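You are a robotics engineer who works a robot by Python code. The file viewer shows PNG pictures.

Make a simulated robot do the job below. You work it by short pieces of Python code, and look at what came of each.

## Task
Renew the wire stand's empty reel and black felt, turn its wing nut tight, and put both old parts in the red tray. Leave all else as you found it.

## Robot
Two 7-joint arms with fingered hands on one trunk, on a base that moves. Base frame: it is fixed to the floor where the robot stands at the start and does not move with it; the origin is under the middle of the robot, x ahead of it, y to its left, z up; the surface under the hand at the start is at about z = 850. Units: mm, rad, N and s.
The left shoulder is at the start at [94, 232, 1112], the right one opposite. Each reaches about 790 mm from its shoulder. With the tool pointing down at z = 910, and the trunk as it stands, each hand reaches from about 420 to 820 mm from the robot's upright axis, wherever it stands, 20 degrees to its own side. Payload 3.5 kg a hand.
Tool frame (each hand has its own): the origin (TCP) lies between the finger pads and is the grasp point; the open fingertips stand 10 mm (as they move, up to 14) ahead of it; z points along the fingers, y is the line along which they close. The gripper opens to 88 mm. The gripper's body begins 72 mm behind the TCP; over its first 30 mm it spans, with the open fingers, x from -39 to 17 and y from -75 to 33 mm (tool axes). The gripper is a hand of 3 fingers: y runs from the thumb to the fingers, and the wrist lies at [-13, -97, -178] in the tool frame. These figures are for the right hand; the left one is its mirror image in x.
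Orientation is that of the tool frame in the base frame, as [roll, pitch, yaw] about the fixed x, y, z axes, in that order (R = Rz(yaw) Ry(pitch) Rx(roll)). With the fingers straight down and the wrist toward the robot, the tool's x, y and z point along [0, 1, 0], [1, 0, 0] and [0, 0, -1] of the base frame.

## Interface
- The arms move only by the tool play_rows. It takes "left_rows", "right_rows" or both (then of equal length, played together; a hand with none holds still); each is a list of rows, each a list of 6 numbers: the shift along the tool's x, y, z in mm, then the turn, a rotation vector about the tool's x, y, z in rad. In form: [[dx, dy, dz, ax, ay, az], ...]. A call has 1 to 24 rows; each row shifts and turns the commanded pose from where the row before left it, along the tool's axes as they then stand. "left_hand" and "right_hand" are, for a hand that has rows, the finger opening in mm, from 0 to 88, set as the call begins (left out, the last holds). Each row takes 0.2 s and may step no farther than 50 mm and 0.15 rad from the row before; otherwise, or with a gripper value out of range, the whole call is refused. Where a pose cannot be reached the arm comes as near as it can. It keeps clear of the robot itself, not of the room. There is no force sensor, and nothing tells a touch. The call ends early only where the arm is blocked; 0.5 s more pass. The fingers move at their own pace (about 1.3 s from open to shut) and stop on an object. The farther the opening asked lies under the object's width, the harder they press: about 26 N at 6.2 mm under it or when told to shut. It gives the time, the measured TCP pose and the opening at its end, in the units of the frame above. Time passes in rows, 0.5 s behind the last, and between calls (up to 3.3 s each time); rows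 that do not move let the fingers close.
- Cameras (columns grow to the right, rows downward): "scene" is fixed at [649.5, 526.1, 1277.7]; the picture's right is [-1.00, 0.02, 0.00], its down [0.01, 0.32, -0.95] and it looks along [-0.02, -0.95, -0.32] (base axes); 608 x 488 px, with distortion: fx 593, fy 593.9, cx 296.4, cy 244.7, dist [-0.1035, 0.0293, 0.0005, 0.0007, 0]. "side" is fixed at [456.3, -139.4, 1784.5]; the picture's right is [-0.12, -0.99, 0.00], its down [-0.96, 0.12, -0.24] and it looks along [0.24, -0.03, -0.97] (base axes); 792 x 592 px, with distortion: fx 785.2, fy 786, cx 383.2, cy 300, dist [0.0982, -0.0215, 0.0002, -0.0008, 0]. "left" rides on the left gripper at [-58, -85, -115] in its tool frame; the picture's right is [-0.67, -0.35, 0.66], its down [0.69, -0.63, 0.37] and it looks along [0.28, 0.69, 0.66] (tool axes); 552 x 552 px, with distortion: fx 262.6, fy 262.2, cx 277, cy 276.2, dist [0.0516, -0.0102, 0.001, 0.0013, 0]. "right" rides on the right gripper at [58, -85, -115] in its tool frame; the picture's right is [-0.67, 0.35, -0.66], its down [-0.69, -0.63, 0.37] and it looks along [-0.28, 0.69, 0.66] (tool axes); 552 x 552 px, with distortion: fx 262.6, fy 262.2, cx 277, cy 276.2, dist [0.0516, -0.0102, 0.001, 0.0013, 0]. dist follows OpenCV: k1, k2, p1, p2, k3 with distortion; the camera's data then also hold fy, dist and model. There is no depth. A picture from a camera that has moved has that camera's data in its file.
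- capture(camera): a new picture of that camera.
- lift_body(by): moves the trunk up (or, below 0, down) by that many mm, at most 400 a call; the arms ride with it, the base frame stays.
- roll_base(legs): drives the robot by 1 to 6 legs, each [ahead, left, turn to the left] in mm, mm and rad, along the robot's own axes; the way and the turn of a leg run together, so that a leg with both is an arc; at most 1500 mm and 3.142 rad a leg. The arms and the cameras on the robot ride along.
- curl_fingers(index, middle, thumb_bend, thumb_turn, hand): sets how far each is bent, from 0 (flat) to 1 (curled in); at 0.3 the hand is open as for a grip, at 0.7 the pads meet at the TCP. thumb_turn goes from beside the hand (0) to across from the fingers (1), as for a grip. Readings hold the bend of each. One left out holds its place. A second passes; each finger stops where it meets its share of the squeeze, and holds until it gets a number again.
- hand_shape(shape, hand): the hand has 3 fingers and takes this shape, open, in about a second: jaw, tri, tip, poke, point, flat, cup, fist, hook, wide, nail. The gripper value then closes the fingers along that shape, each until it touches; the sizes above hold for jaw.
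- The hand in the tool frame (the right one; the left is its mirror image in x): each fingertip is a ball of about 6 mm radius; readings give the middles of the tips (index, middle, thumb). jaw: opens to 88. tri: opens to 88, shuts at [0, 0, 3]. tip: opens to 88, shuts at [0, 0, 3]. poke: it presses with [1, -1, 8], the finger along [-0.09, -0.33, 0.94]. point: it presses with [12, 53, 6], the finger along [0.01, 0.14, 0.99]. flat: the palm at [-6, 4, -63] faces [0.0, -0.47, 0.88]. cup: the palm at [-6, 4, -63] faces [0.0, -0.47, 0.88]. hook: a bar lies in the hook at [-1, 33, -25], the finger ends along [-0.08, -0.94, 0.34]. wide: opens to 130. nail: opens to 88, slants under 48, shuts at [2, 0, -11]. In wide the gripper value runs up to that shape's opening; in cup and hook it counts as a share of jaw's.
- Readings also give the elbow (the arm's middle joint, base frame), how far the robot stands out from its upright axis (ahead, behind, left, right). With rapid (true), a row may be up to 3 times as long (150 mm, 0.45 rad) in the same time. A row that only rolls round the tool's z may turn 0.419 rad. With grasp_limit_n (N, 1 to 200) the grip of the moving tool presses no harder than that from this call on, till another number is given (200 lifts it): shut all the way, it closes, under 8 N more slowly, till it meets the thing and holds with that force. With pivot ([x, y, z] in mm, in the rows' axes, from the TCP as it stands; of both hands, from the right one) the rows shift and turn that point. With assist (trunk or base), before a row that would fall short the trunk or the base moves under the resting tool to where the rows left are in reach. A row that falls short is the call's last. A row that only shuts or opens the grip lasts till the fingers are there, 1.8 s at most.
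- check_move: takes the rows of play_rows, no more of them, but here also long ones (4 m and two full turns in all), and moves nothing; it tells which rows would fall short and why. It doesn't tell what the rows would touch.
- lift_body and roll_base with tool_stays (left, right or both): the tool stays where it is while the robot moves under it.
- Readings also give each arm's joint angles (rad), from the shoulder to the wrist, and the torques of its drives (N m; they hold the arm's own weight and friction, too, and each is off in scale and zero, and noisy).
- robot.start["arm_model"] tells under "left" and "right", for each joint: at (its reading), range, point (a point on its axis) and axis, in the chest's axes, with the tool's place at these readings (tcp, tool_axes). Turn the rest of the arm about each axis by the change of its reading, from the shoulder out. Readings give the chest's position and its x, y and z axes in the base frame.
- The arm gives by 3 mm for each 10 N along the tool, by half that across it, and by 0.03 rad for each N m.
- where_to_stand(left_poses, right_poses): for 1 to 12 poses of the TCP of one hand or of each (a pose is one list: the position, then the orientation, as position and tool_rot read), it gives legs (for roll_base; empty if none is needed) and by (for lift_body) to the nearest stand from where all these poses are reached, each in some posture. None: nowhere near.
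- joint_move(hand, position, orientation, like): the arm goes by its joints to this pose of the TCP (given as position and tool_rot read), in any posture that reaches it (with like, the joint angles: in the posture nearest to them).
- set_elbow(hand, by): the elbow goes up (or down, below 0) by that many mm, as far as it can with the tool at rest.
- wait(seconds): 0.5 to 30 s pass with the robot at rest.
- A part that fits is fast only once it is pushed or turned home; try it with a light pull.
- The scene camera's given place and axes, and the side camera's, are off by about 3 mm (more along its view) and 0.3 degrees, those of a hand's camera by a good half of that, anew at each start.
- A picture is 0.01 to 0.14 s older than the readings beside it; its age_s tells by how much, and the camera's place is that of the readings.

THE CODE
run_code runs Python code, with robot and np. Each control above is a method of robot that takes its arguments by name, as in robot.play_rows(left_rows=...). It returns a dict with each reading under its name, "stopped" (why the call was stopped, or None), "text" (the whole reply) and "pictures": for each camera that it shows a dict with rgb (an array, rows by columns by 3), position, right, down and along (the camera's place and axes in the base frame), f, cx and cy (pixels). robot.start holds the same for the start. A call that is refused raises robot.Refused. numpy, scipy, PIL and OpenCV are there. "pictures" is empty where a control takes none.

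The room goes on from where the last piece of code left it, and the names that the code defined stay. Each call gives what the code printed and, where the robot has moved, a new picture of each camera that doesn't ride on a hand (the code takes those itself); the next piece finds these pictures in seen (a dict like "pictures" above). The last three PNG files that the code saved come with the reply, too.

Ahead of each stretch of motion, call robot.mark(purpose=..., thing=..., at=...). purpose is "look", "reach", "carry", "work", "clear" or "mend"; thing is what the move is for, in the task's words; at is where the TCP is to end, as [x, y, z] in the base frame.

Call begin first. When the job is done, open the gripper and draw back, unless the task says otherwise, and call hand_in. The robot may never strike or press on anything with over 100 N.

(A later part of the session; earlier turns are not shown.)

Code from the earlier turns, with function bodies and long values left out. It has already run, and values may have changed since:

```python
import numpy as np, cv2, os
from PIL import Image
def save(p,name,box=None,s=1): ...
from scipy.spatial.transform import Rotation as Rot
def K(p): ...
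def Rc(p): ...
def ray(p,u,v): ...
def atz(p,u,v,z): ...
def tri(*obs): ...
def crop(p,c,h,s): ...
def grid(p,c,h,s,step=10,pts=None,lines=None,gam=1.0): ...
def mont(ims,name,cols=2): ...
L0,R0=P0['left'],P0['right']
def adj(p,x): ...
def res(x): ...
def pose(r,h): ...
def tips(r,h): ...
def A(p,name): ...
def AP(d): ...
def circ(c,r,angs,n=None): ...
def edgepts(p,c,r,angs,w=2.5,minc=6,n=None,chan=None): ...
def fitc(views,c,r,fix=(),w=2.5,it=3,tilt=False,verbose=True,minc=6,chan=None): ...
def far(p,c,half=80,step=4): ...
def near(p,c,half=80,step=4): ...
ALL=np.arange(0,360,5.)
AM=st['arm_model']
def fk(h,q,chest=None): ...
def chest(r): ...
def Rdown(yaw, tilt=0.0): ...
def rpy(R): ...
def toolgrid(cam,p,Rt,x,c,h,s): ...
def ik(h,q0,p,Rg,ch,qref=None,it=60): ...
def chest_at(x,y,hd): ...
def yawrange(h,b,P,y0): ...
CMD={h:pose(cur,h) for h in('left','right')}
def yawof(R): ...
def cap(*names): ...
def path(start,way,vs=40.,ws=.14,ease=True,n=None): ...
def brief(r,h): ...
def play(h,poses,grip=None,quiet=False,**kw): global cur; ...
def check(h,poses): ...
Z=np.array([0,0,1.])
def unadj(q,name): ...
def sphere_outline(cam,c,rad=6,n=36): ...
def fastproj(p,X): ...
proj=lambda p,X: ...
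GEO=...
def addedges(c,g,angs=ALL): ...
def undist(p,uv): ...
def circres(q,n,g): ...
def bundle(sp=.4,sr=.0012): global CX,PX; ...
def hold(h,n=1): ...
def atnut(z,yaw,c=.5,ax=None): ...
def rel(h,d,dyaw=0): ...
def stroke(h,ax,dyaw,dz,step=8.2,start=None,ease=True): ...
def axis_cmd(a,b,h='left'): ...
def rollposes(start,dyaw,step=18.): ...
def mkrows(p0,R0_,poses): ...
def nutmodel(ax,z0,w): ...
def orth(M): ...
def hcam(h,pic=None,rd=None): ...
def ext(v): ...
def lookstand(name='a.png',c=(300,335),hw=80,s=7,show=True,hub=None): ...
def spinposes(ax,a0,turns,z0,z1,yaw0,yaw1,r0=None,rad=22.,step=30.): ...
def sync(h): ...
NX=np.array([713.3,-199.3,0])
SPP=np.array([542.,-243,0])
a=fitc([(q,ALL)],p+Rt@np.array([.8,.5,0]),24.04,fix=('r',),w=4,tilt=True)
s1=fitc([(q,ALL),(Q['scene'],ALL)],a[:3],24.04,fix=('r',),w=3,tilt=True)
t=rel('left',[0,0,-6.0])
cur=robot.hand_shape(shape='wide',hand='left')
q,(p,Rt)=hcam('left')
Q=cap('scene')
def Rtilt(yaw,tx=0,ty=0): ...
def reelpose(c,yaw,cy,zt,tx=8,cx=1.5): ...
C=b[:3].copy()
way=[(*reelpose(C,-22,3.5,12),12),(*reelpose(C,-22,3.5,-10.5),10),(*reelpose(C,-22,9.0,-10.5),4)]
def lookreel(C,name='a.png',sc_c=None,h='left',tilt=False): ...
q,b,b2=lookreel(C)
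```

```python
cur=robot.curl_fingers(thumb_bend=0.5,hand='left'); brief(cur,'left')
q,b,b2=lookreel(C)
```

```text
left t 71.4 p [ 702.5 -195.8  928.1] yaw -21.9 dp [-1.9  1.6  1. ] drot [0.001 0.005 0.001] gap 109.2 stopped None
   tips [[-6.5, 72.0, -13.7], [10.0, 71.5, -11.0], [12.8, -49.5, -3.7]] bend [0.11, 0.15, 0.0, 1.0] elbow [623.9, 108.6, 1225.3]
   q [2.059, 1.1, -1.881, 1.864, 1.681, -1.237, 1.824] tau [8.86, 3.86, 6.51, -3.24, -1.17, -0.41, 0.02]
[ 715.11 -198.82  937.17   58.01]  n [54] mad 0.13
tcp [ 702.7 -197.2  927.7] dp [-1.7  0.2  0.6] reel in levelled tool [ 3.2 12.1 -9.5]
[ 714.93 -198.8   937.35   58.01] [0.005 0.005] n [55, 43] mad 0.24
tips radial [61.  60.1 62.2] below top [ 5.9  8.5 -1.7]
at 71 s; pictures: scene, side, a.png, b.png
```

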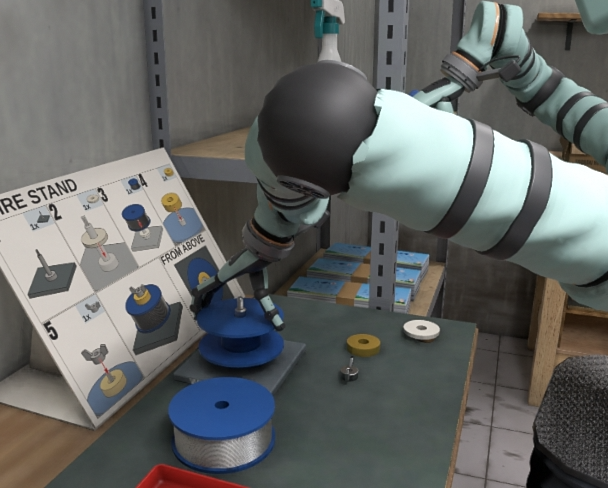

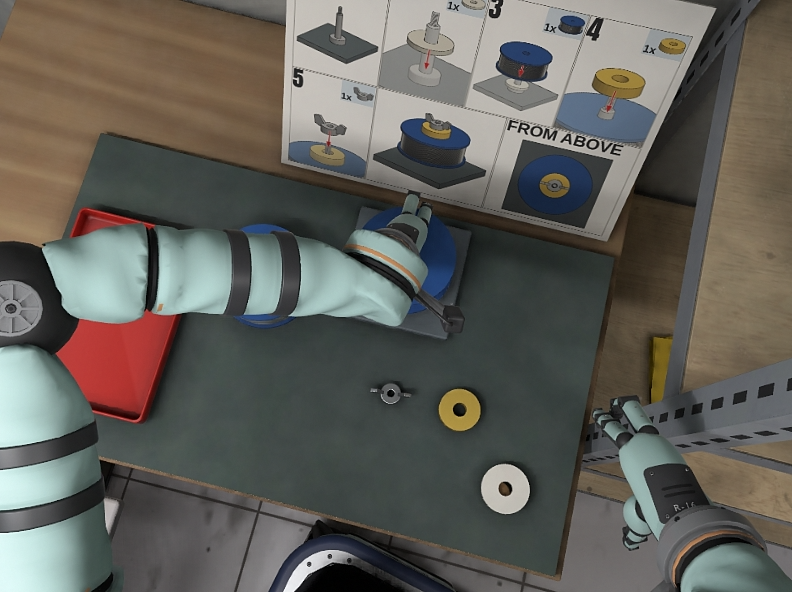

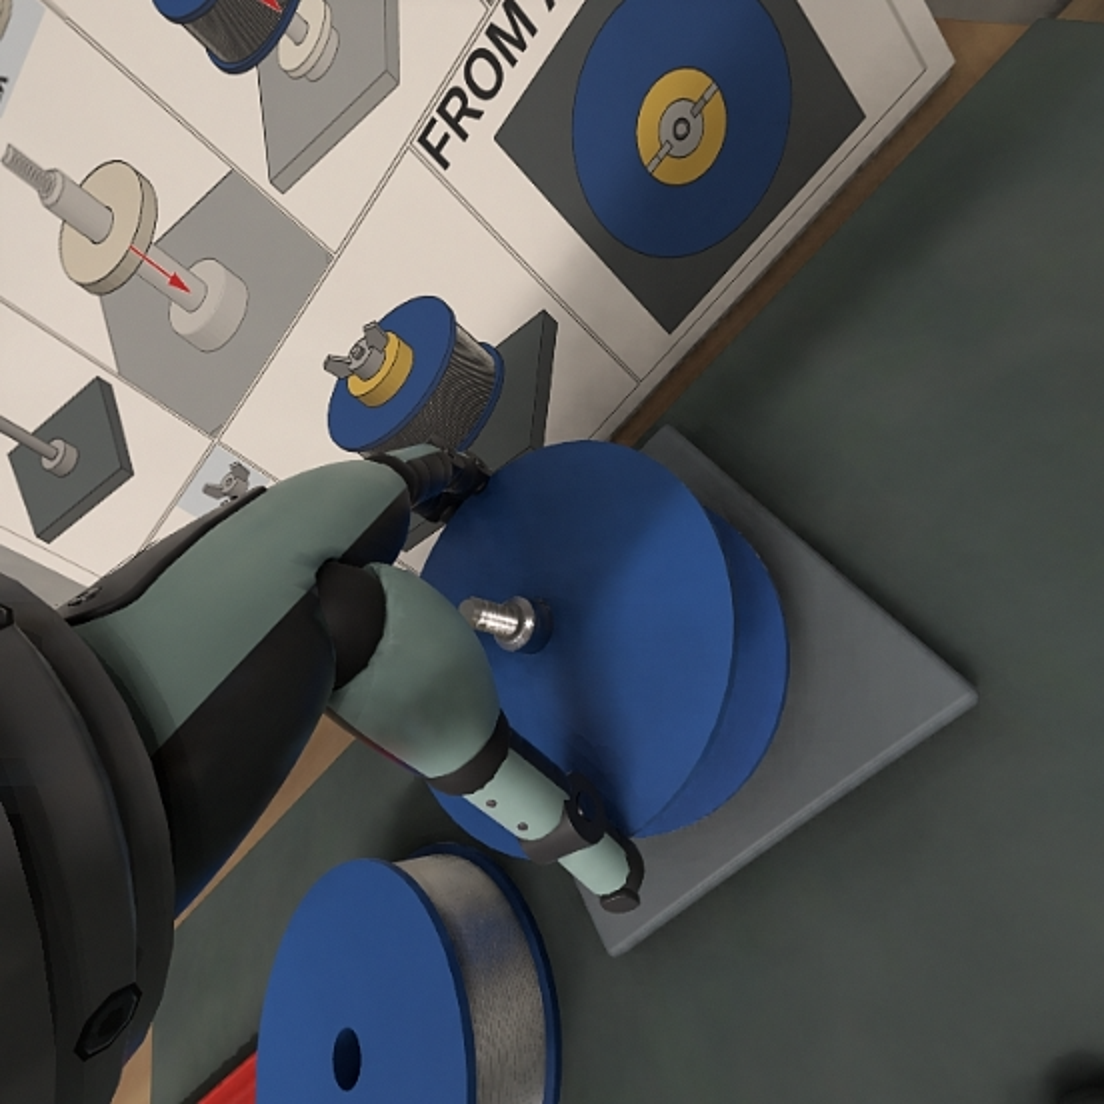

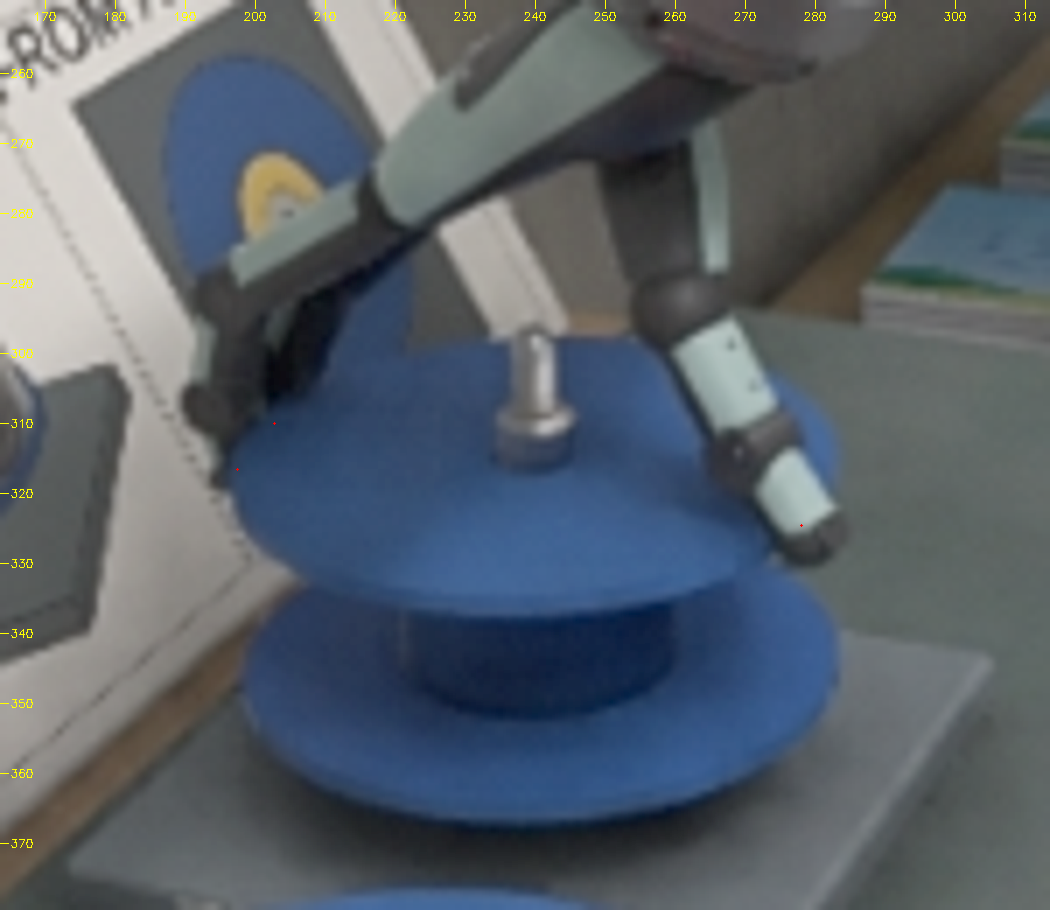

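```python
robot.mark(purpose='carry',thing='empty reel',at=[735,128,900])
t1=rel('left',[-3.0,0.2,0]); t2=rel('left',[-3.2,0.2,12])
r=play('left',[t1]+path(t1,[t2],vs=4,ease=False))
q,b,b2=lookreel(C+11*Z)
```

```text
left t 72.9 p [ 702.4 -197.3  938.1] yaw -21.9 dp [ 1.2 -0.1 -1. ] drot [0.    0.003 0.001] gap 95.6 stopped None
   tips [[-5.5, 70.2, -12.0], [10.0, 71.5, -11.0], [13.5, -38.1, 1.9]] bend [0.13, 0.15, 0.33, 1.0] elbow [618.9, 113.5, 1229.4]
   q [2.084, 1.112, -1.874, 1.874, 1.709, -1.258, 1.82] tau [8.85, 3.7, 6.99, -1.49, -0.07, -0.28, -0.07]
[ 713.14 -199.96  951.33   58.01]  n [13] mad 0.25
tcp [ 701.5 -197.2  937.9] dp [ 0.4  0.1 -1.2] reel in levelled tool [  1.7  11.8 -13.4]
[ 714.06 -199.41  950.97   58.01] [-0.002 -0.008] n [15, 16] mad 0.64
tips radial [60.6 62.  50.4] below top [11.3 12.5  9.7]
at 73 s; pictures: scene, side, a.png, b.png
```

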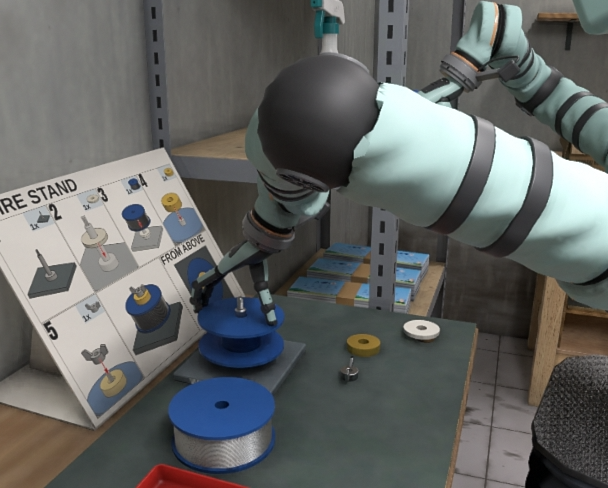

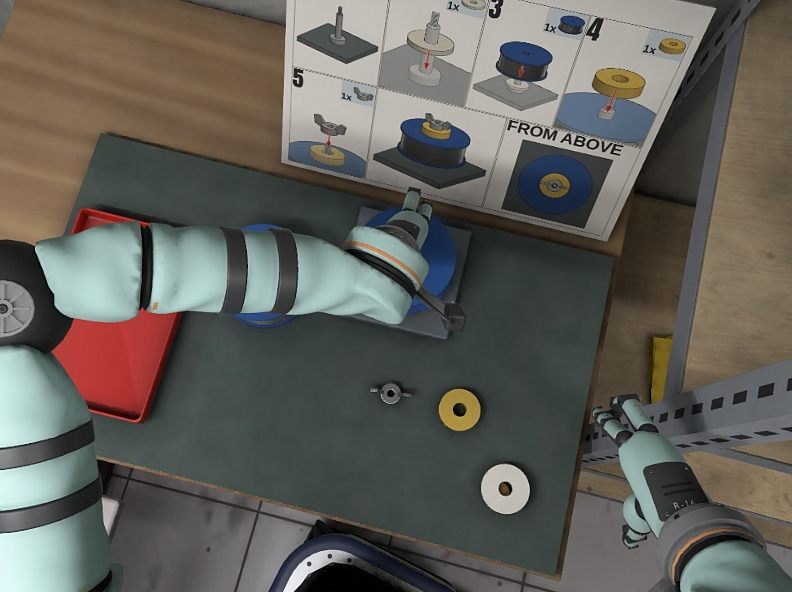

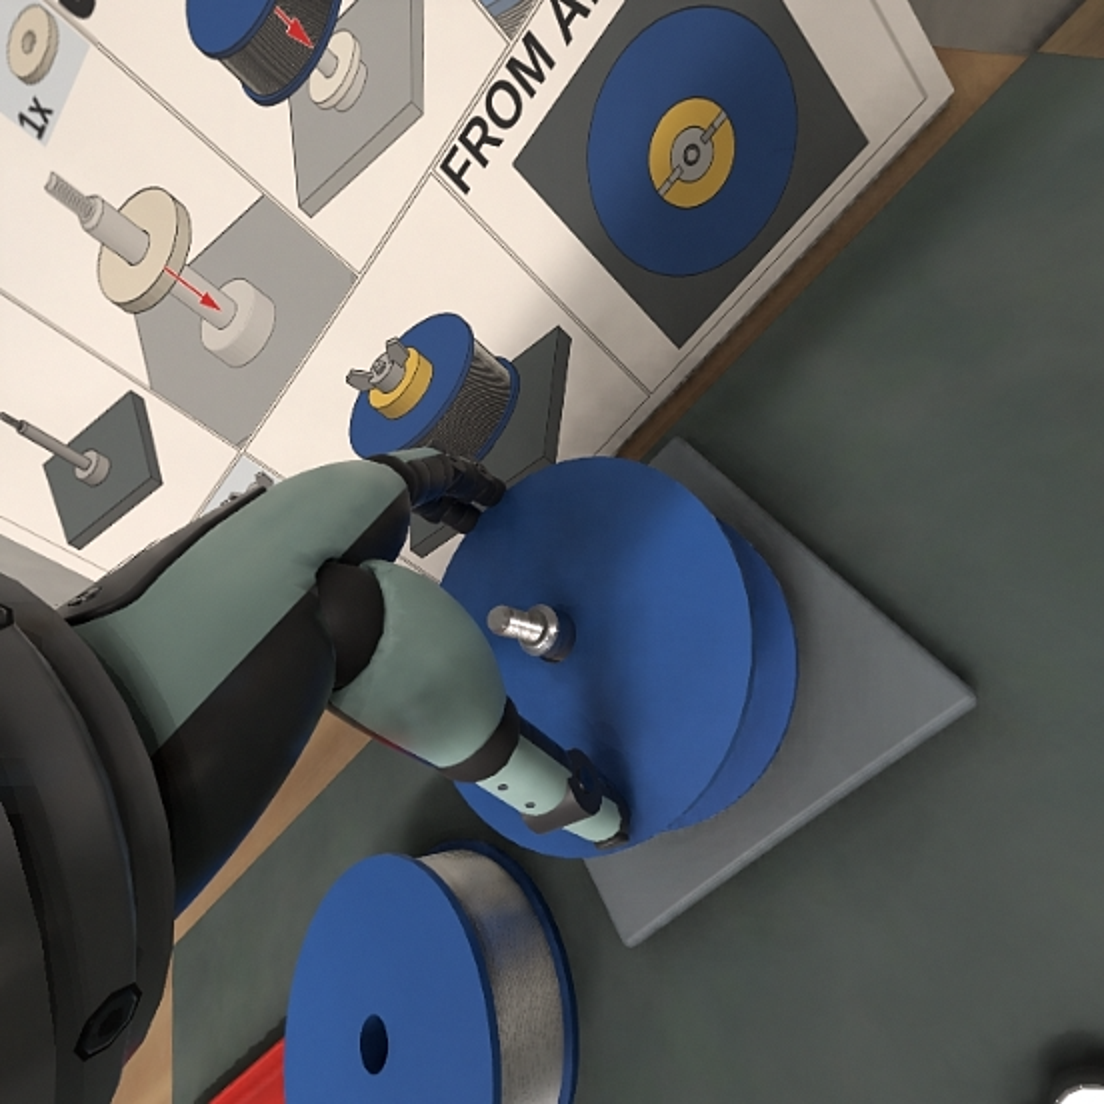

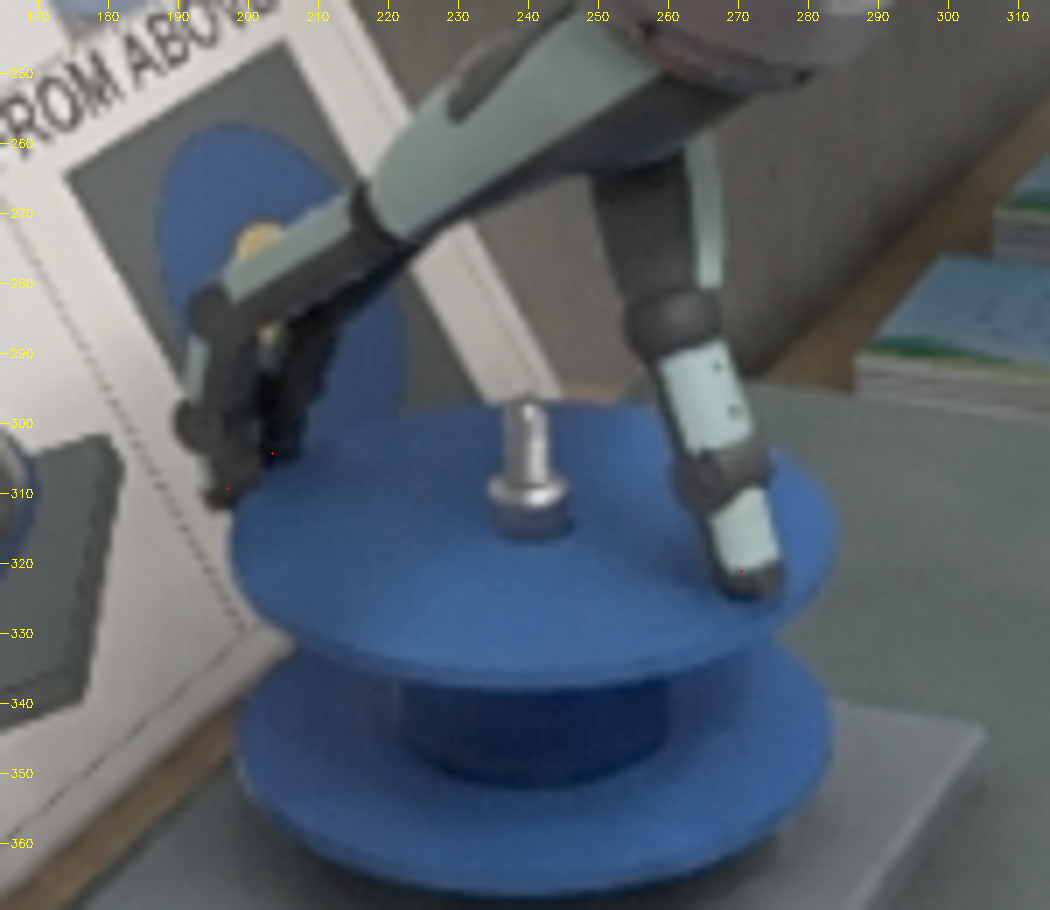

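```python
TI={'right':(np.array([5.,31,3.3]),np.array([-0.3,-31.5,2.8])),'left':(np.array([-5.,31,3.3]),np.array([0.3,-31.5,2.8]))}
def cradle(h,c,H,rad,depth,beta=42):
    """index and thumb tips lie at radius rad and depth below the top centre c, symmetric about the pair's cross line"""
    sg=1 if h=='right' else -1
    ti,tt=TI[h]; e=ti-tt; Ln=np.linalg.norm(e); e=e/Ln
    zt=np.array([0,0,1.]); zt-=e*(zt@e); zt/=np.linalg.norm(zt); Ft=np.c_[np.cross(e,zt),e,zt]
    f=np.array([np.cos(np.radians(H)),np.sin(np.radians(H)),0]); l=np.array([-f[1],f[0],0]); inw=sg*l
    zw=np.sin(np.radians(beta))*inw-np.cos(np.radians(beta))*Z; Fw=np.c_[np.cross(f,zw),f,zw]
    Rr=Fw@Ft.T; mid=np.array(c,float)-inw*np.sqrt(rad**2-Ln**2/4)-depth*Z
    return (mid-Rr@((ti+tt)/2),Rr)
def tuv(P):
    P=np.atleast_2d(P); return np.c_[0.930*P[:,0]-0.367*P[:,1],0.367*P[:,0]+0.930*P[:,1],P[:,2]]
def boxdist(P,lo,hi):
    T=tuv(P); return np.linalg.norm(np.maximum(0,np.maximum(np.array(lo)-T,T-np.array(hi))),axis=1).min()
def clear(pts):
    seg=np.vstack([np.linspace(pts[1],pts[3],12),np.linspace(pts[3],pts[5],15),pts[6:7]])
    return round(boxdist(seg,(578,-225,0),(620,-178,2000))),round(boxdist(seg,(578,-900,1045),(1000,-180,1105)))
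ch=chest(cur)
def sim(h,q,start,way):
    out=[]
    for w in way:
        emax=0;cl=(999,999)
        for p_,R_ in path(start,[w],ease=False,vs=30,ws=.12):
            q,e,pts=ik(h,q,p_,R_,ch); emax=max(emax,e); c=clear(pts); cl=(min(cl[0],c[0]),min(cl[1],c[1]))
        start=w; print('   ',h,np.round(w[0]),'err %.1f'%emax,'q',np.round(q,2),'elbow',np.round(pts[3]),'wrist',np.round(pts[5]),'clear',cl)
    return q
CS=np.array([713.3,-199.4,937.3]); CN=np.array(GEO['nr'][:3]); CT=np.array([672,156,910.])
for H in (-35,-50):
    print('H',H)
    for h in('left','right'):
        way=[cradle(h,CS+60*Z,H,90,12),cradle(h,CS,H,60,12),cradle(h,CS+90*Z,H,60,12),cradle(h,CT+110*Z,-25,60,12),cradle(h,CT,-25,60,12),cradle(h,CN,-30,60,12),cradle(h,CS+90*Z,H,60,12)]
        sim(h,np.array(cur[h+'_joint angles']),pose(cur,h),way)
```

```text
H -35
    left [ 764. -127.  986.] err 0.0 q [ 1.68  1.6  -1.59  1.78  2.31 -0.55  0.67] elbow [ 594.  261. 1177.] wrist [ 753.   29. 1114.] clear (301, 295)
    left [ 745. -154.  926.] err 0.0 q [ 1.69  1.5  -1.75  1.82  2.1  -0.31  0.75] elbow [ 610.  236. 1167.] wrist [ 734.    2. 1054.] clear (424, 418)
    left [ 745. -154. 1016.] err 0.0 q [ 1.86  1.57 -1.7   1.83  2.21 -0.56  0.88] elbow [ 595.  249. 1196.] wrist [ 734.    2. 1144.] clear (424, 417)
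    left [ 695.  206. 1009.] err 0.0 q [ 2.01  2.52 -1.93  1.83  2.77 -1.19  0.25] elbow [ 373.  403. 1143.] wrist [ 657.  358. 1137.] clear (445, 441)
    left [695. 206. 899.] err 0.0 q [ 2.11  2.48 -2.34  1.78  2.76 -0.94 -0.12] elbow [ 390.  402. 1123.] wrist [ 657.  358. 1027.] clear (498, 500)
    left [751.  14. 896.] err 65.7 q [ 0.63  1.85 -0.88  1.86  2.83 -0.41 -0.09] elbow [ 535.  334. 1161.] wrist [ 726.  169. 1024.] clear (499, 500)
    left [ 745. -154. 1016.] err 0.0 q [ 1.56  1.56 -1.31  1.83  2.1  -0.68  1.  ] elbow [ 600.  256. 1166.] wrist [ 734.    2. 1144.] clear (424, 417)
    right [ 663. -272.  986.] err 0.0 q [ 1.48  0.58 -0.99  1.73  1.17 -1.35  2.21] elbow [ 300. -498. 1052.] wrist [ 512. -315. 1115.] clear (24, 24)
    right [ 682. -244.  926.] err 0.0 q [ 1.41  0.46 -1.05  1.63  0.99 -1.27  2.22] elbow [ 313. -471. 1017.] wrist [ 531. -287. 1055.] clear (25, 26)
    right [ 682. -244. 1016.] err 0.0 q [ 1.57  0.49 -0.97  1.64  1.22 -1.41  2.23] elbow [ 325. -474. 1071.] wrist [ 531. -287. 1145.] clear (28, 30)
    right [ 649.  106. 1009.] err 0.0 q [ 1.97 -0.31 -1.1   1.12  1.13 -1.42  2.53] elbow [ 386. -221. 1110.] wrist [ 508.   38. 1137.] clear (41, 43)
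    right [649. 106. 899.] err 0.0 q [ 1.79 -0.37 -1.34  1.07  0.93 -1.23  2.6 ] elbow [ 380. -218. 1057.] wrist [ 508.   38. 1027.] clear (178, 179)
    right [696. -81. 896.] err 0.0 q [ 1.64  0.1  -1.33  1.37  0.92 -1.17  2.47] elbow [ 376. -365. 1047.] wrist [ 550. -137. 1025.] clear (85, 85)
    right [ 682. -244. 1016.] err 0.0 q [ 1.76  0.59 -1.23  1.64  1.27 -1.19  2.32] elbow [ 320. -482. 1129.] wrist [ 531. -287. 1145.] clear (27, 41)
H -50
    left [ 781. -143.  986.] err 0.0 q [ 1.46  1.42 -1.26  1.46  2.63 -0.94  0.35] elbow [ 620.  226. 1137.] wrist [ 810.   11. 1114.] clear (302, 296)
    left [ 755. -164.  926.] err 0.0 q [ 1.42  1.38 -1.38  1.56  2.56 -0.7   0.27] elbow [ 625.  218. 1123.] wrist [ 785.  -10. 1054.] clear (437, 420)
    left [ 755. -164. 1016.] err 0.0 q [ 1.6   1.44 -1.36  1.56  2.58 -0.88  0.47] elbow [ 618.  223. 1160.] wrist [ 785.  -10. 1144.] clear (437, 419)
    left [ 695.  206. 1009.] err 0.0 q [ 1.91  2.5  -1.89  1.83  2.83 -1.15  0.18] elbow [ 374.  401. 1159.] wrist [ 657.  358. 1137.] clear (455, 443)
    left [695. 206. 899.] err 0.0 q [ 2.05  2.44 -2.33  1.78  2.83 -0.9  -0.19] elbow [ 394.  401. 1135.] wrist [ 657.  358. 1027.] clear (498, 500)
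    left [751.  14. 896.] err 65.7 q [ 0.63  1.85 -0.88  1.86  2.83 -0.41 -0.09] elbow [ 535.  334. 1161.] wrist [ 726.  169. 1024.] clear (499, 500)
    left [ 755. -164. 1016.] err 0.0 q [ 1.47  1.42 -1.17  1.56  2.5  -0.94  0.55] elbow [ 620.  225. 1143.] wrist [ 785.  -10. 1144.] clear (437, 419)
    right [ 646. -256.  986.] err 0.0 q [ 1.55  0.53 -1.08  1.84  1.15 -1.69  2.74] elbow [ 317. -483. 1065.] wrist [ 489. -259. 1115.] clear (60, 60)
    right [ 671. -235.  926.] err 0.0 q [ 1.5   0.41 -1.17  1.7   0.97 -1.57  2.72] elbow [ 330. -457. 1034.] wrist [ 514. -237. 1055.] clear (58, 59)
    right [ 671. -235. 1016.] err 0.0 q [ 1.66  0.45 -1.07  1.71  1.21 -1.69  2.71] elbow [ 339. -458. 1089.] wrist [ 514. -237. 1145.] clear (55, 56)
    right [ 649.  106. 1009.] err 0.0 q [ 2.07 -0.27 -1.2   1.12  1.22 -1.33  2.58] elbow [ 386. -223. 1135.] wrist [ 508.   38. 1137.] clear (63, 63)
    right [649. 106. 899.] err 0.0 q [ 1.88 -0.35 -1.42  1.07  1.   -1.17  2.66] elbow [ 383. -216. 1077.] wrist [ 508.   38. 1027.] clear (177, 179)
    right [696. -81. 896.] err 0.0 q [ 1.76  0.12 -1.47  1.37  0.96 -1.07  2.57] elbow [ 382. -363. 1082.] wrist [ 550. -137. 1025.] clear (81, 82)
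    right [ 671. -235. 1016.] err 0.0 q [ 1.77  0.5  -1.21  1.71  1.24 -1.58  2.76] elbow [ 337. -462. 1124.] wrist [ 514. -237. 1145.] clear (55, 61)
at 73 s; pictures: none, as the robot has not moved
```

```python
Q=cap('side','scene','right')
mont([grid(Q['side'],(110,510),(90,80),4,gam=.6,step=20),grid(L0,(375,440),(60,53),6,gam=.7),grid(Q['side'],(380,545),(120,47),3,gam=.5,step=20),grid(Q['scene'],(545,400),(63,85),4,gam=.5,step=20)],'a.png')
save(Q['right'],'b.png',None,2)
```

```text
at 73 s; pictures: a.png, b.png
```

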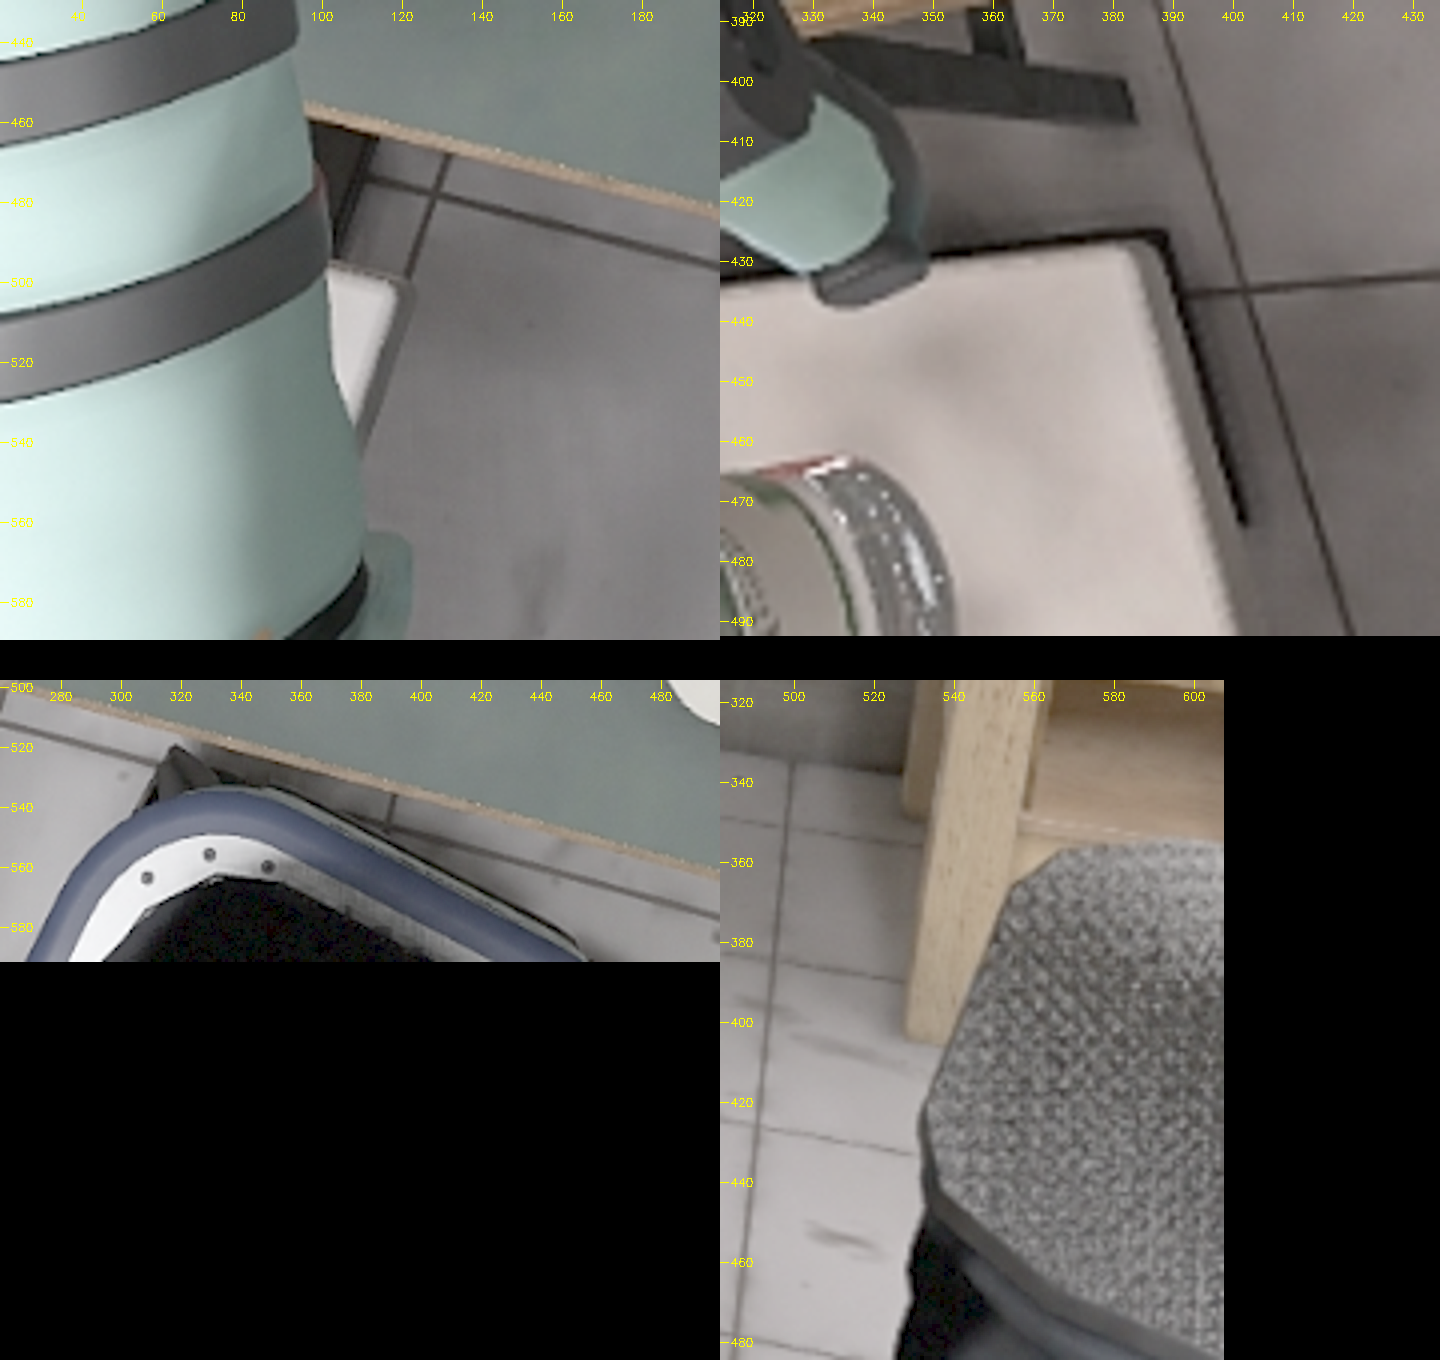

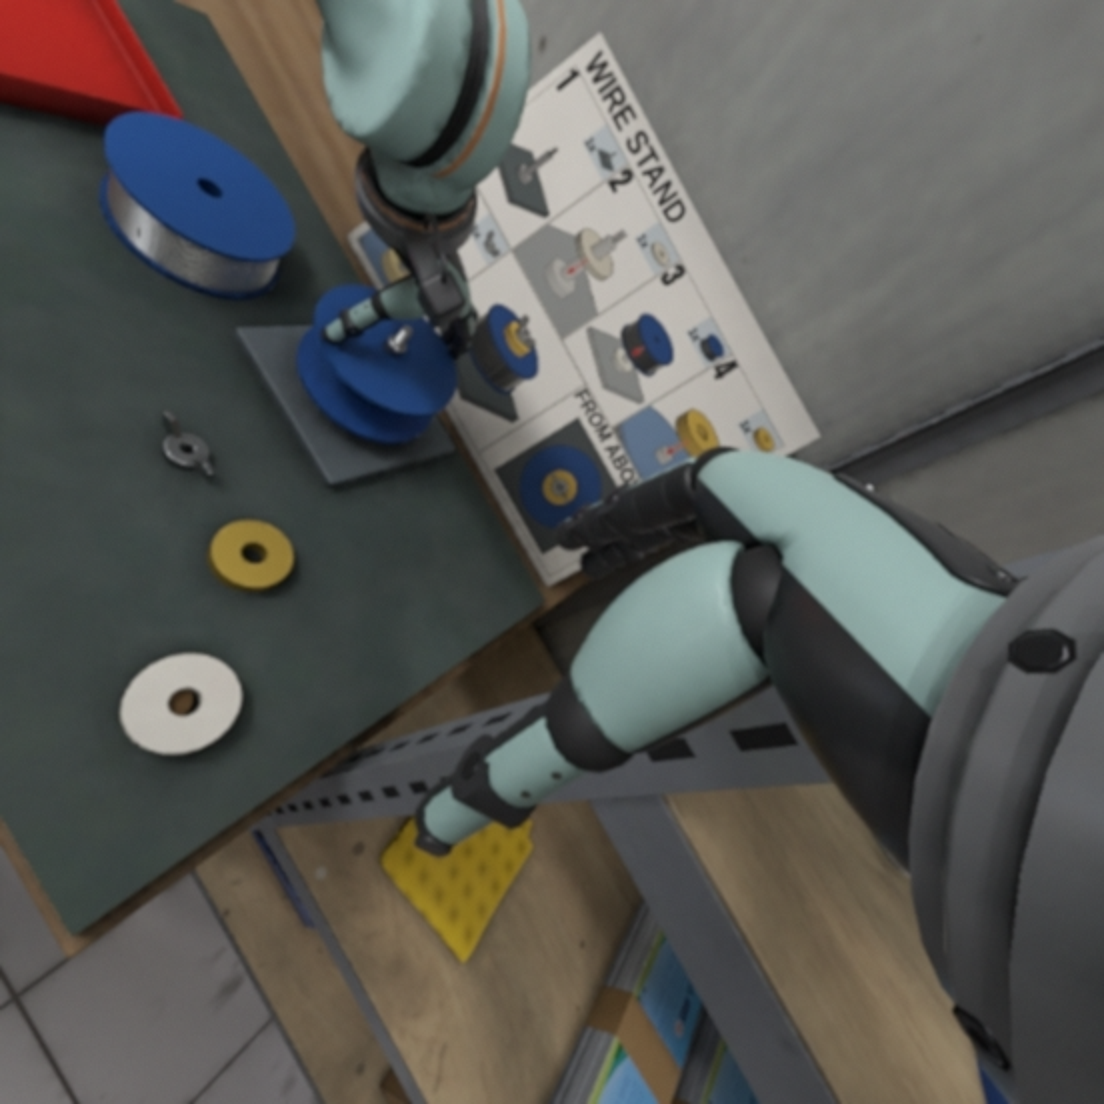

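```python
Xs,e=tri((Q['side'],122,500),(A(L0,'left'),386,427)); print('white corner',Xs,e,tuv(Xs))
def xy(u,v): return np.array([0.930*u+0.367*v,-0.367*u+0.930*v])/(0.930**2+0.367**2)
for (u,v,hd),H,HN,HT in (((145,110,-22),-35,-25,-15),((145,130,-22),-30,-22,-10),((145,130,-28),-35,-25,-15),((145,100,-28),-40,-30,-20)):
    B=(*xy(u,v),hd); ch=chest_at(*B); print('base',np.round(B),'H',H)
    for h in('left','right'):
        # the tools ride along / stay, then go
        q=np.array(cur[h+'_joint angles']); s0=fk(h,q,ch)[:2]
        way=[cradle(h,CS+60*Z,H,90,12),cradle(h,CS,H,60,12),cradle(h,CS+90*Z,H,60,12),cradle(h,CT+110*Z,HT,60,12),cradle(h,CT,HT,60,12),cradle(h,CN,HN,60,12)]
        sim(h,q,s0,way)
```

```text
white corner [496.849 207.527 667.5  ] [0.54, 0.54] [[385.907 375.344 667.5  ]]
base [175.  49. -22.] H -35
    left [ 764. -127.  986.] err 0.0 q [ 1.79  1.07 -1.55  1.61  1.96 -0.56  1.12] elbow [ 642.  290. 1163.] wrist [ 753.   29. 1114.] clear (457, 449)
    left [ 745. -154.  926.] err 0.0 q [ 1.78  0.96 -1.68  1.61  1.67 -0.38  1.31] elbow [ 649.  261. 1148.] wrist [ 734.    2. 1054.] clear (424, 418)
    left [ 745. -154. 1016.] err 0.0 q [ 1.91  1.02 -1.6   1.62  1.93 -0.58  1.25] elbow [ 640.  270. 1187.] wrist [ 734.    2. 1144.] clear (424, 417)
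    left [ 686.  209. 1009.] err 0.0 q [ 1.9   2.27 -1.8   2.28  2.22 -0.64  0.79] elbow [ 393.  521. 1176.] wrist [ 622.  352. 1137.] clear (444, 440)
    left [686. 209. 899.] err 0.0 q [ 1.78  2.1  -2.11  2.24  2.19 -0.18  0.36] elbow [ 437.  511. 1179.] wrist [ 622.  352. 1027.] clear (619, 621)
    left [747.  16. 896.] err 0.0 q [ 1.71  1.44 -1.83  1.98  1.2  -0.22  1.62] elbow [ 598.  396. 1162.] wrist [ 709.  169. 1024.] clear (566, 570)
    right [ 663. -272.  986.] err 0.0 q [ 1.22  1.13 -0.8   2.04  1.28 -1.26  2.14] elbow [ 285. -483. 1061.] wrist [ 512. -315. 1115.] clear (29, 30)
    right [ 682. -244.  926.] err 0.0 q [ 1.15  0.98 -0.87  1.98  1.07 -1.23  2.18] elbow [ 307. -464. 1018.] wrist [ 531. -287. 1055.] clear (30, 31)
    right [ 682. -244. 1016.] err 0.0 q [ 1.34  1.04 -0.82  1.99  1.34 -1.37  2.2 ] elbow [ 320. -468. 1071.] wrist [ 531. -287. 1145.] clear (31, 33)
    right [ 658.  103. 1009.] err 0.0 q [ 1.65  0.22 -1.04  1.78  1.19 -1.61  2.52] elbow [ 471. -261. 1065.] wrist [ 531.   11. 1137.] clear (40, 42)
    right [658. 103. 899.] err 0.0 q [ 1.45  0.2  -1.22  1.74  0.89 -1.43  2.5 ] elbow [ 454. -265.  999.] wrist [ 531.   11. 1027.] clear (114, 117)
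    right [701. -83. 896.] err 0.0 q [ 1.39  0.66 -1.2   1.87  0.92 -1.22  2.4 ] elbow [ 400. -391. 1024.] wrist [ 559. -152. 1025.] clear (54, 58)
base [183.  68. -22.] H -30
    left [ 757. -123.  986.] err 0.0 q [ 1.87  1.05 -1.63  1.69  1.65 -0.52  1.52] elbow [ 648.  299. 1178.] wrist [ 733.   32. 1115.] clear (452, 447)
    left [ 741. -152.  926.] err 0.0 q [ 1.78  0.93 -1.65  1.67  1.3  -0.47  1.79] elbow [ 658.  269. 1146.] wrist [ 716.    3. 1055.] clear (418, 415)
    left [ 741. -152. 1016.] err 0.0 q [ 1.97  0.99 -1.66  1.68  1.67 -0.56  1.61] elbow [ 645.  276. 1200.] wrist [ 716.    3. 1145.] clear (418, 414)
    left [ 682.  210. 1009.] err 0.0 q [ 1.93  2.28 -1.8   2.4   1.9  -0.62  1.16] elbow [ 396.  541. 1173.] wrist [ 605.  347. 1137.] clear (438, 437)
    left [682. 210. 899.] err 0.0 q [ 1.79  2.11 -2.13  2.36  0.94 -0.18  1.67] elbow [ 443.  530. 1178.] wrist [ 605.  347. 1027.] clear (636, 638)
    left [744.  18. 896.] err 0.0 q [ 1.93  1.35 -2.1   2.03  0.43 -0.24  2.53] elbow [ 614.  386. 1191.] wrist [ 698.  168. 1025.] clear (563, 567)
    right [ 669. -276.  986.] err 0.0 q [ 1.17  1.17 -0.74  1.97  1.39 -1.14  1.88] elbow [ 277. -470. 1059.] wrist [ 523. -332. 1115.] clear (17, 18)
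    right [ 686. -247.  926.] err 0.0 q [ 1.1   1.03 -0.8   1.93  1.17 -1.11  1.94] elbow [ 297. -453. 1017.] wrist [ 539. -303. 1055.] clear (20, 21)
    right [ 686. -247. 1016.] err 0.0 q [ 1.29  1.09 -0.76  1.94  1.42 -1.26  1.97] elbow [ 309. -458. 1069.] wrist [ 539. -303. 1145.] clear (25, 27)
    right [ 662.  102. 1009.] err 0.0 q [ 1.62  0.31 -1.02  1.82  1.21 -1.51  2.37] elbow [ 471. -268. 1062.] wrist [ 544.   -1. 1137.] clear (36, 38)
    right [662. 102. 899.] err 0.0 q [ 1.41  0.27 -1.18  1.79  0.91 -1.34  2.33] elbow [ 452. -271.  993.] wrist [ 544.   -1. 1027.] clear (108, 110)
    right [703. -84. 896.] err 0.0 q [ 1.32  0.71 -1.12  1.88  0.96 -1.16  2.23] elbow [ 390. -387. 1013.] wrist [ 566. -160. 1025.] clear (60, 67)
base [183.  68. -28.] H -35
    left [ 764. -127.  986.] err 0.0 q [ 1.82  1.2  -1.62  1.72  1.82 -0.51  1.27] elbow [ 663.  295. 1176.] wrist [ 753.   29. 1114.] clear (437, 435)
    left [ 745. -154.  926.] err 0.0 q [ 1.77  1.08 -1.7   1.72  1.43 -0.38  1.58] elbow [ 673.  265. 1155.] wrist [ 734.    2. 1055.] clear (424, 418)
    left [ 745. -154. 1016.] err 0.0 q [ 1.95  1.15 -1.68  1.73  1.8  -0.53  1.41] elbow [ 661.  274. 1200.] wrist [ 734.    2. 1145.] clear (424, 417)
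    left [ 686.  209. 1009.] err 0.0 q [ 1.96  2.46 -1.83  2.36  2.15 -0.72  0.88] elbow [ 395.  527. 1156.] wrist [ 622.  352. 1137.] clear (444, 440)
    left [686. 209. 899.] err 0.0 q [ 1.83  2.29 -2.2   2.33  1.92 -0.22  0.59] elbow [ 436.  519. 1169.] wrist [ 622.  352. 1027.] clear (614, 616)
    left [747.  16. 896.] err 0.0 q [ 1.89  1.53 -2.1   2.08  0.55 -0.19  2.3 ] elbow [ 621.  389. 1187.] wrist [ 709.  169. 1024.] clear (566, 570)
    right [ 663. -272.  986.] err 0.0 q [ 1.27  1.01 -0.82  1.93  1.31 -1.24  2.02] elbow [ 272. -459. 1051.] wrist [ 512. -315. 1115.] clear (34, 36)
    right [ 682. -244.  926.] err 0.0 q [ 1.2   0.87 -0.88  1.88  1.1  -1.19  2.05] elbow [ 291. -440. 1010.] wrist [ 531. -287. 1055.] clear (38, 39)
    right [ 682. -244. 1016.] err 0.0 q [ 1.38  0.92 -0.83  1.88  1.35 -1.34  2.08] elbow [ 304. -445. 1064.] wrist [ 531. -287. 1145.] clear (41, 43)
    right [ 658.  103. 1009.] err 0.0 q [ 1.66  0.17 -1.04  1.74  1.19 -1.54  2.43] elbow [ 448. -255. 1064.] wrist [ 531.   11. 1137.] clear (52, 54)
    right [658. 103. 899.] err 0.0 q [ 1.46  0.14 -1.22  1.71  0.89 -1.37  2.41] elbow [ 431. -257.  998.] wrist [ 531.   11. 1027.] clear (125, 127)
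    right [701. -83. 896.] err 0.0 q [ 1.41  0.57 -1.19  1.79  0.94 -1.15  2.27] elbow [ 377. -374. 1020.] wrist [ 559. -152. 1025.] clear (76, 80)
base [172.  40. -28.] H -40
    left [ 770. -132.  986.] err 0.0 q [ 1.72  1.24 -1.51  1.64  2.15 -0.6   0.88] elbow [ 652.  282. 1159.] wrist [ 772.   25. 1114.] clear (412, 410)
    left [ 749. -157.  926.] err 0.0 q [ 1.72  1.14 -1.66  1.66  1.93 -0.38  0.98] elbow [ 660.  256. 1148.] wrist [ 751.   -0. 1054.] clear (429, 420)
    left [ 749. -157. 1016.] err 0.0 q [ 1.86  1.2  -1.58  1.67  2.1  -0.59  1.03] elbow [ 651.  266. 1184.] wrist [ 751.   -0. 1144.] clear (429, 419)
    left [ 691.  208. 1009.] err 0.0 q [ 1.9   2.43 -1.83  2.21  2.46 -0.79  0.53] elbow [ 391.  497. 1165.] wrist [ 639.  356. 1137.] clear (449, 443)
    left [691. 208. 899.] err 0.0 q [ 1.94  2.31 -2.26  2.17  2.47 -0.42  0.07] elbow [ 423.  493. 1158.] wrist [ 639.  356. 1027.] clear (588, 590)
    left [751.  14. 896.] err 0.0 q [ 1.9   1.57 -2.14  1.97  2.42 -0.09  0.29] elbow [ 602.  371. 1187.] wrist [ 726.  169. 1024.] clear (571, 575)
    right [ 657. -267.  986.] err 0.0 q [ 1.34  0.94 -0.9   1.99  1.22 -1.38  2.29] elbow [ 286. -476. 1055.] wrist [ 502. -297. 1115.] clear (44, 45)
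    right [ 678. -242.  926.] err 0.0 q [ 1.27  0.8  -0.97  1.9   1.02 -1.33  2.31] elbow [ 306. -454. 1014.] wrist [ 524. -271. 1055.] clear (45, 47)
    right [ 678. -242. 1016.] err 0.0 q [ 1.44  0.84 -0.9   1.91  1.28 -1.47  2.33] elbow [ 319. -457. 1069.] wrist [ 524. -271. 1145.] clear (45, 46)
    right [ 653.  104. 1009.] err 0.0 q [ 1.72  0.06 -1.07  1.65  1.16 -1.62  2.57] elbow [ 445. -246. 1072.] wrist [ 519.   24. 1137.] clear (55, 55)
    right [653. 104. 899.] err 0.0 q [ 1.52  0.03 -1.26  1.62  0.88 -1.44  2.57] elbow [ 431. -249. 1009.] wrist [ 519.   24. 1027.] clear (133, 135)
    right [696. -81. 896.] err 0.0 q [ 1.47  0.47 -1.24  1.76  0.91 -1.28  2.49] elbow [ 389. -375. 1026.] wrist [ 550. -137. 1025.] clear (71, 74)
at 73 s; pictures: none, as the robot has not moved
```

```python
ch=chest(cur)
def swivel(h,q,P):
    rg=np.array(AM[h]['range']); out=[]
    for sg in(1,-1):
        qq=q.copy(); prev=None; seq=[]
        for k in range(120):
            t,T,pts,ax=fk(h,qq,ch); J=np.vstack([np.cross(ax,t-pts).T/300.,ax.T]); n=np.linalg.svd(J)[2][-1]
            if prev is None: n=n*np.sign(n[2])*sg
            elif n@prev<0: n=-n
            prev=n; q2=qq+.06*n
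            if (q2<rg[:,0]+.05).any() or (q2>rg[:,1]-.05).any(): break
            qq,e,pts=ik(h,q2,*P,ch)
            if e>1: break
            seq.append((qq.copy(),pts))
        out=seq[::-1] if sg==1 else out+seq
    return out
def reach(h,P,q=None,s0=None):
    q=np.array(cur[h+'_joint angles']) if q is None else q; s0=s0 or fk(h,q,ch)[:2]
    for p_,R_ in path(s0,[P],ease=False,vs=30,ws=.12): q,e,pts=ik(h,q,p_,R_,ch)
    return q,e,pts
for H in(-45,-60):
    P=cradle('right',CS,H,60,12); q,e,pts=reach('right',P); print('R2',H,e)
    for qq,pts in swivel('right',q,P)[::5]: print('   ',np.round(qq,2),np.round(pts[3]),clear(pts))
def poke(c,phi,t=-35,rad=60,depth=10,tip=np.array([-0.3,-14,3.])):
    Rr=Rtilt(phi,t); f=np.array([np.cos(np.radians(phi)),np.sin(np.radians(phi)),0])
    return (np.array(c)-rad*f-depth*Z-Rr@tip,Rr)
for phi in(-20,-35):
    P=poke(CS,phi); q,e,pts=reach('right',P); print('R3',phi,e,np.round(q,2),np.round(pts[3]),np.round(pts[5]),clear(pts))
    for qq,pts in swivel('right',q,P)[::5]: print('   ',np.round(qq,2),np.round(pts[3]),clear(pts))
```

```text
R2 -45 0.012490059421183908
    [ 0.88 -0.33 -0.25  1.66  0.36 -1.73  1.64] [ 292. -260.  878.] (122, 126)
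    [ 0.93 -0.18 -0.37  1.66  0.49 -1.76  1.82] [ 295. -303.  880.] (111, 118)
    [ 1.   -0.03 -0.5   1.66  0.62 -1.75  1.99] [ 300. -346.  892.] (96, 107)
    [ 1.09  0.11 -0.65  1.67  0.73 -1.72  2.15] [ 305. -387.  915.] (81, 93)
    [ 1.2   0.24 -0.8   1.68  0.83 -1.65  2.3 ] [ 311. -422.  947.] (67, 77)
    [ 1.33  0.35 -0.97  1.68  0.91 -1.56  2.44] [ 317. -448.  986.] (57, 61)
    [ 1.5   0.45 -1.18  1.69  0.97 -1.43  2.59] [ 325. -466. 1040.] (49, 50)
    [ 1.66  0.5  -1.37  1.69  1.   -1.31  2.7 ] [ 331. -470. 1085.] (47, 47)
    [ 1.81  0.52 -1.55  1.69  1.02 -1.18  2.82] [ 336. -463. 1130.] (47, 48)
    [ 1.97  0.51 -1.74  1.69  1.01 -1.04  2.93] [ 340. -447. 1171.] (51, 52)
R2 -60 8.372656176218584e-06
    [ 0.88 -0.33 -0.42  1.66  0.2  -1.87  2.05] [ 291. -256.  878.] (162, 169)
    [ 0.95 -0.21 -0.52  1.66  0.36 -1.94  2.22] [ 299. -293.  883.] (147, 158)
    [ 1.03 -0.08 -0.62  1.67  0.51 -1.98  2.39] [ 307. -329.  896.] (129, 144)
    [ 1.13  0.04 -0.74  1.67  0.67 -2.    2.56] [ 317. -364.  918.] (110, 127)
    [ 1.24  0.15 -0.87  1.68  0.81 -1.98  2.72] [ 326. -395.  949.] (94, 106)
    [ 1.37  0.25 -1.02  1.68  0.93 -1.92  2.87] [ 335. -420.  988.] (80, 86)
R3 -20 0.017528594429497668 [ 1.68  0.2  -1.41  1.67  0.77 -1.88  2.28] [ 371. -390. 1064.] [ 491. -132. 1028.] (87, 87)
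    [ 0.83 -0.33 -0.66  1.64 -0.2  -1.53  1.12] [ 280. -246.  870.] (207, 227)
    [ 0.94 -0.23 -0.75  1.64 -0.06 -1.64  1.29] [ 295. -280.  880.] (185, 211)
    [ 1.04 -0.13 -0.84  1.65  0.09 -1.73  1.46] [ 310. -312.  897.] (161, 191)
    [ 1.15 -0.03 -0.94  1.65  0.24 -1.81  1.63] [ 325. -340.  920.] (139, 168)
    [ 1.28  0.05 -1.04  1.66  0.39 -1.87  1.81] [ 339. -363.  950.] (120, 142)
    [ 1.41  0.12 -1.16  1.66  0.53 -1.9   1.98] [ 352. -380.  986.] (104, 115)
    [ 1.55  0.17 -1.3   1.66  0.67 -1.9   2.15] [ 364. -389. 1028.] (92, 94)
    [ 1.74  0.21 -1.47  1.67  0.82 -1.86  2.35] [ 374. -388. 1083.] (85, 85)
    [ 1.91  0.21 -1.63  1.67  0.92 -1.79  2.49] [ 379. -376. 1130.] (86, 87)
    [ 2.08  0.19 -1.79  1.66  1.01 -1.68  2.62] [ 379. -352. 1174.] (95, 108)
    [ 2.25  0.13 -1.94  1.66  1.07 -1.54  2.73] [ 375. -319. 1212.] (114, 141)
    [ 2.41  0.05 -2.09  1.66  1.12 -1.39  2.83] [ 366. -278. 1241.] (146, 176)
    [ 2.56 -0.05 -2.23  1.65  1.16 -1.22  2.93] [ 353. -232. 1259.] (188, 207)
R3 -35 1.8386182673678575e-05 [ 1.87  0.02 -1.53  1.43  1.14 -2.12  2.63] [ 391. -324. 1102.] [ 516.  -77. 1028.] (98, 98)
    [ 1.07 -0.34 -0.79  1.4  -0.1  -1.91  1.64] [ 320. -250.  910.] (197, 227)
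    [ 1.16 -0.26 -0.87  1.41  0.08 -2.01  1.79] [ 333. -272.  925.] (174, 204)
    [ 1.26 -0.19 -0.96  1.41  0.27 -2.1   1.94] [ 346. -292.  944.] (152, 179)
    [ 1.36 -0.13 -1.06  1.42  0.46 -2.17  2.1 ] [ 358. -309.  967.] (133, 153)
    [ 1.47 -0.08 -1.16  1.42  0.65 -2.21  2.26] [ 369. -321.  996.] (117, 128)
    [ 1.6  -0.03 -1.28  1.42  0.84 -2.22  2.41] [ 379. -329. 1029.] (105, 106)
    [ 1.74  0.   -1.41  1.42  1.01 -2.19  2.54] [ 387. -330. 1068.] (98, 98)
    [ 1.93  0.02 -1.59  1.43  1.19 -2.07  2.67] [ 391. -319. 1119.] (100, 102)
    [ 2.1  -0.   -1.75  1.42  1.31 -1.93  2.74] [ 389. -299. 1159.] (115, 127)
    [ 2.26 -0.04 -1.9   1.42  1.41 -1.76  2.78] [ 383. -270. 1193.] (140, 165)
    [ 2.41 -0.11 -2.04  1.42  1.5  -1.58  2.8 ] [ 371. -236. 1218.] (174, 203)
    [ 2.55 -0.19 -2.18  1.41  1.58 -1.38  2.81] [ 357. -199. 1233.] (213, 237)
    [ 2.69 -0.29 -2.3   1.41  1.67 -1.19  2.8 ] [ 340. -161. 1238.] (253, 265)
at 73 s; pictures: none, as the robot has not moved
```

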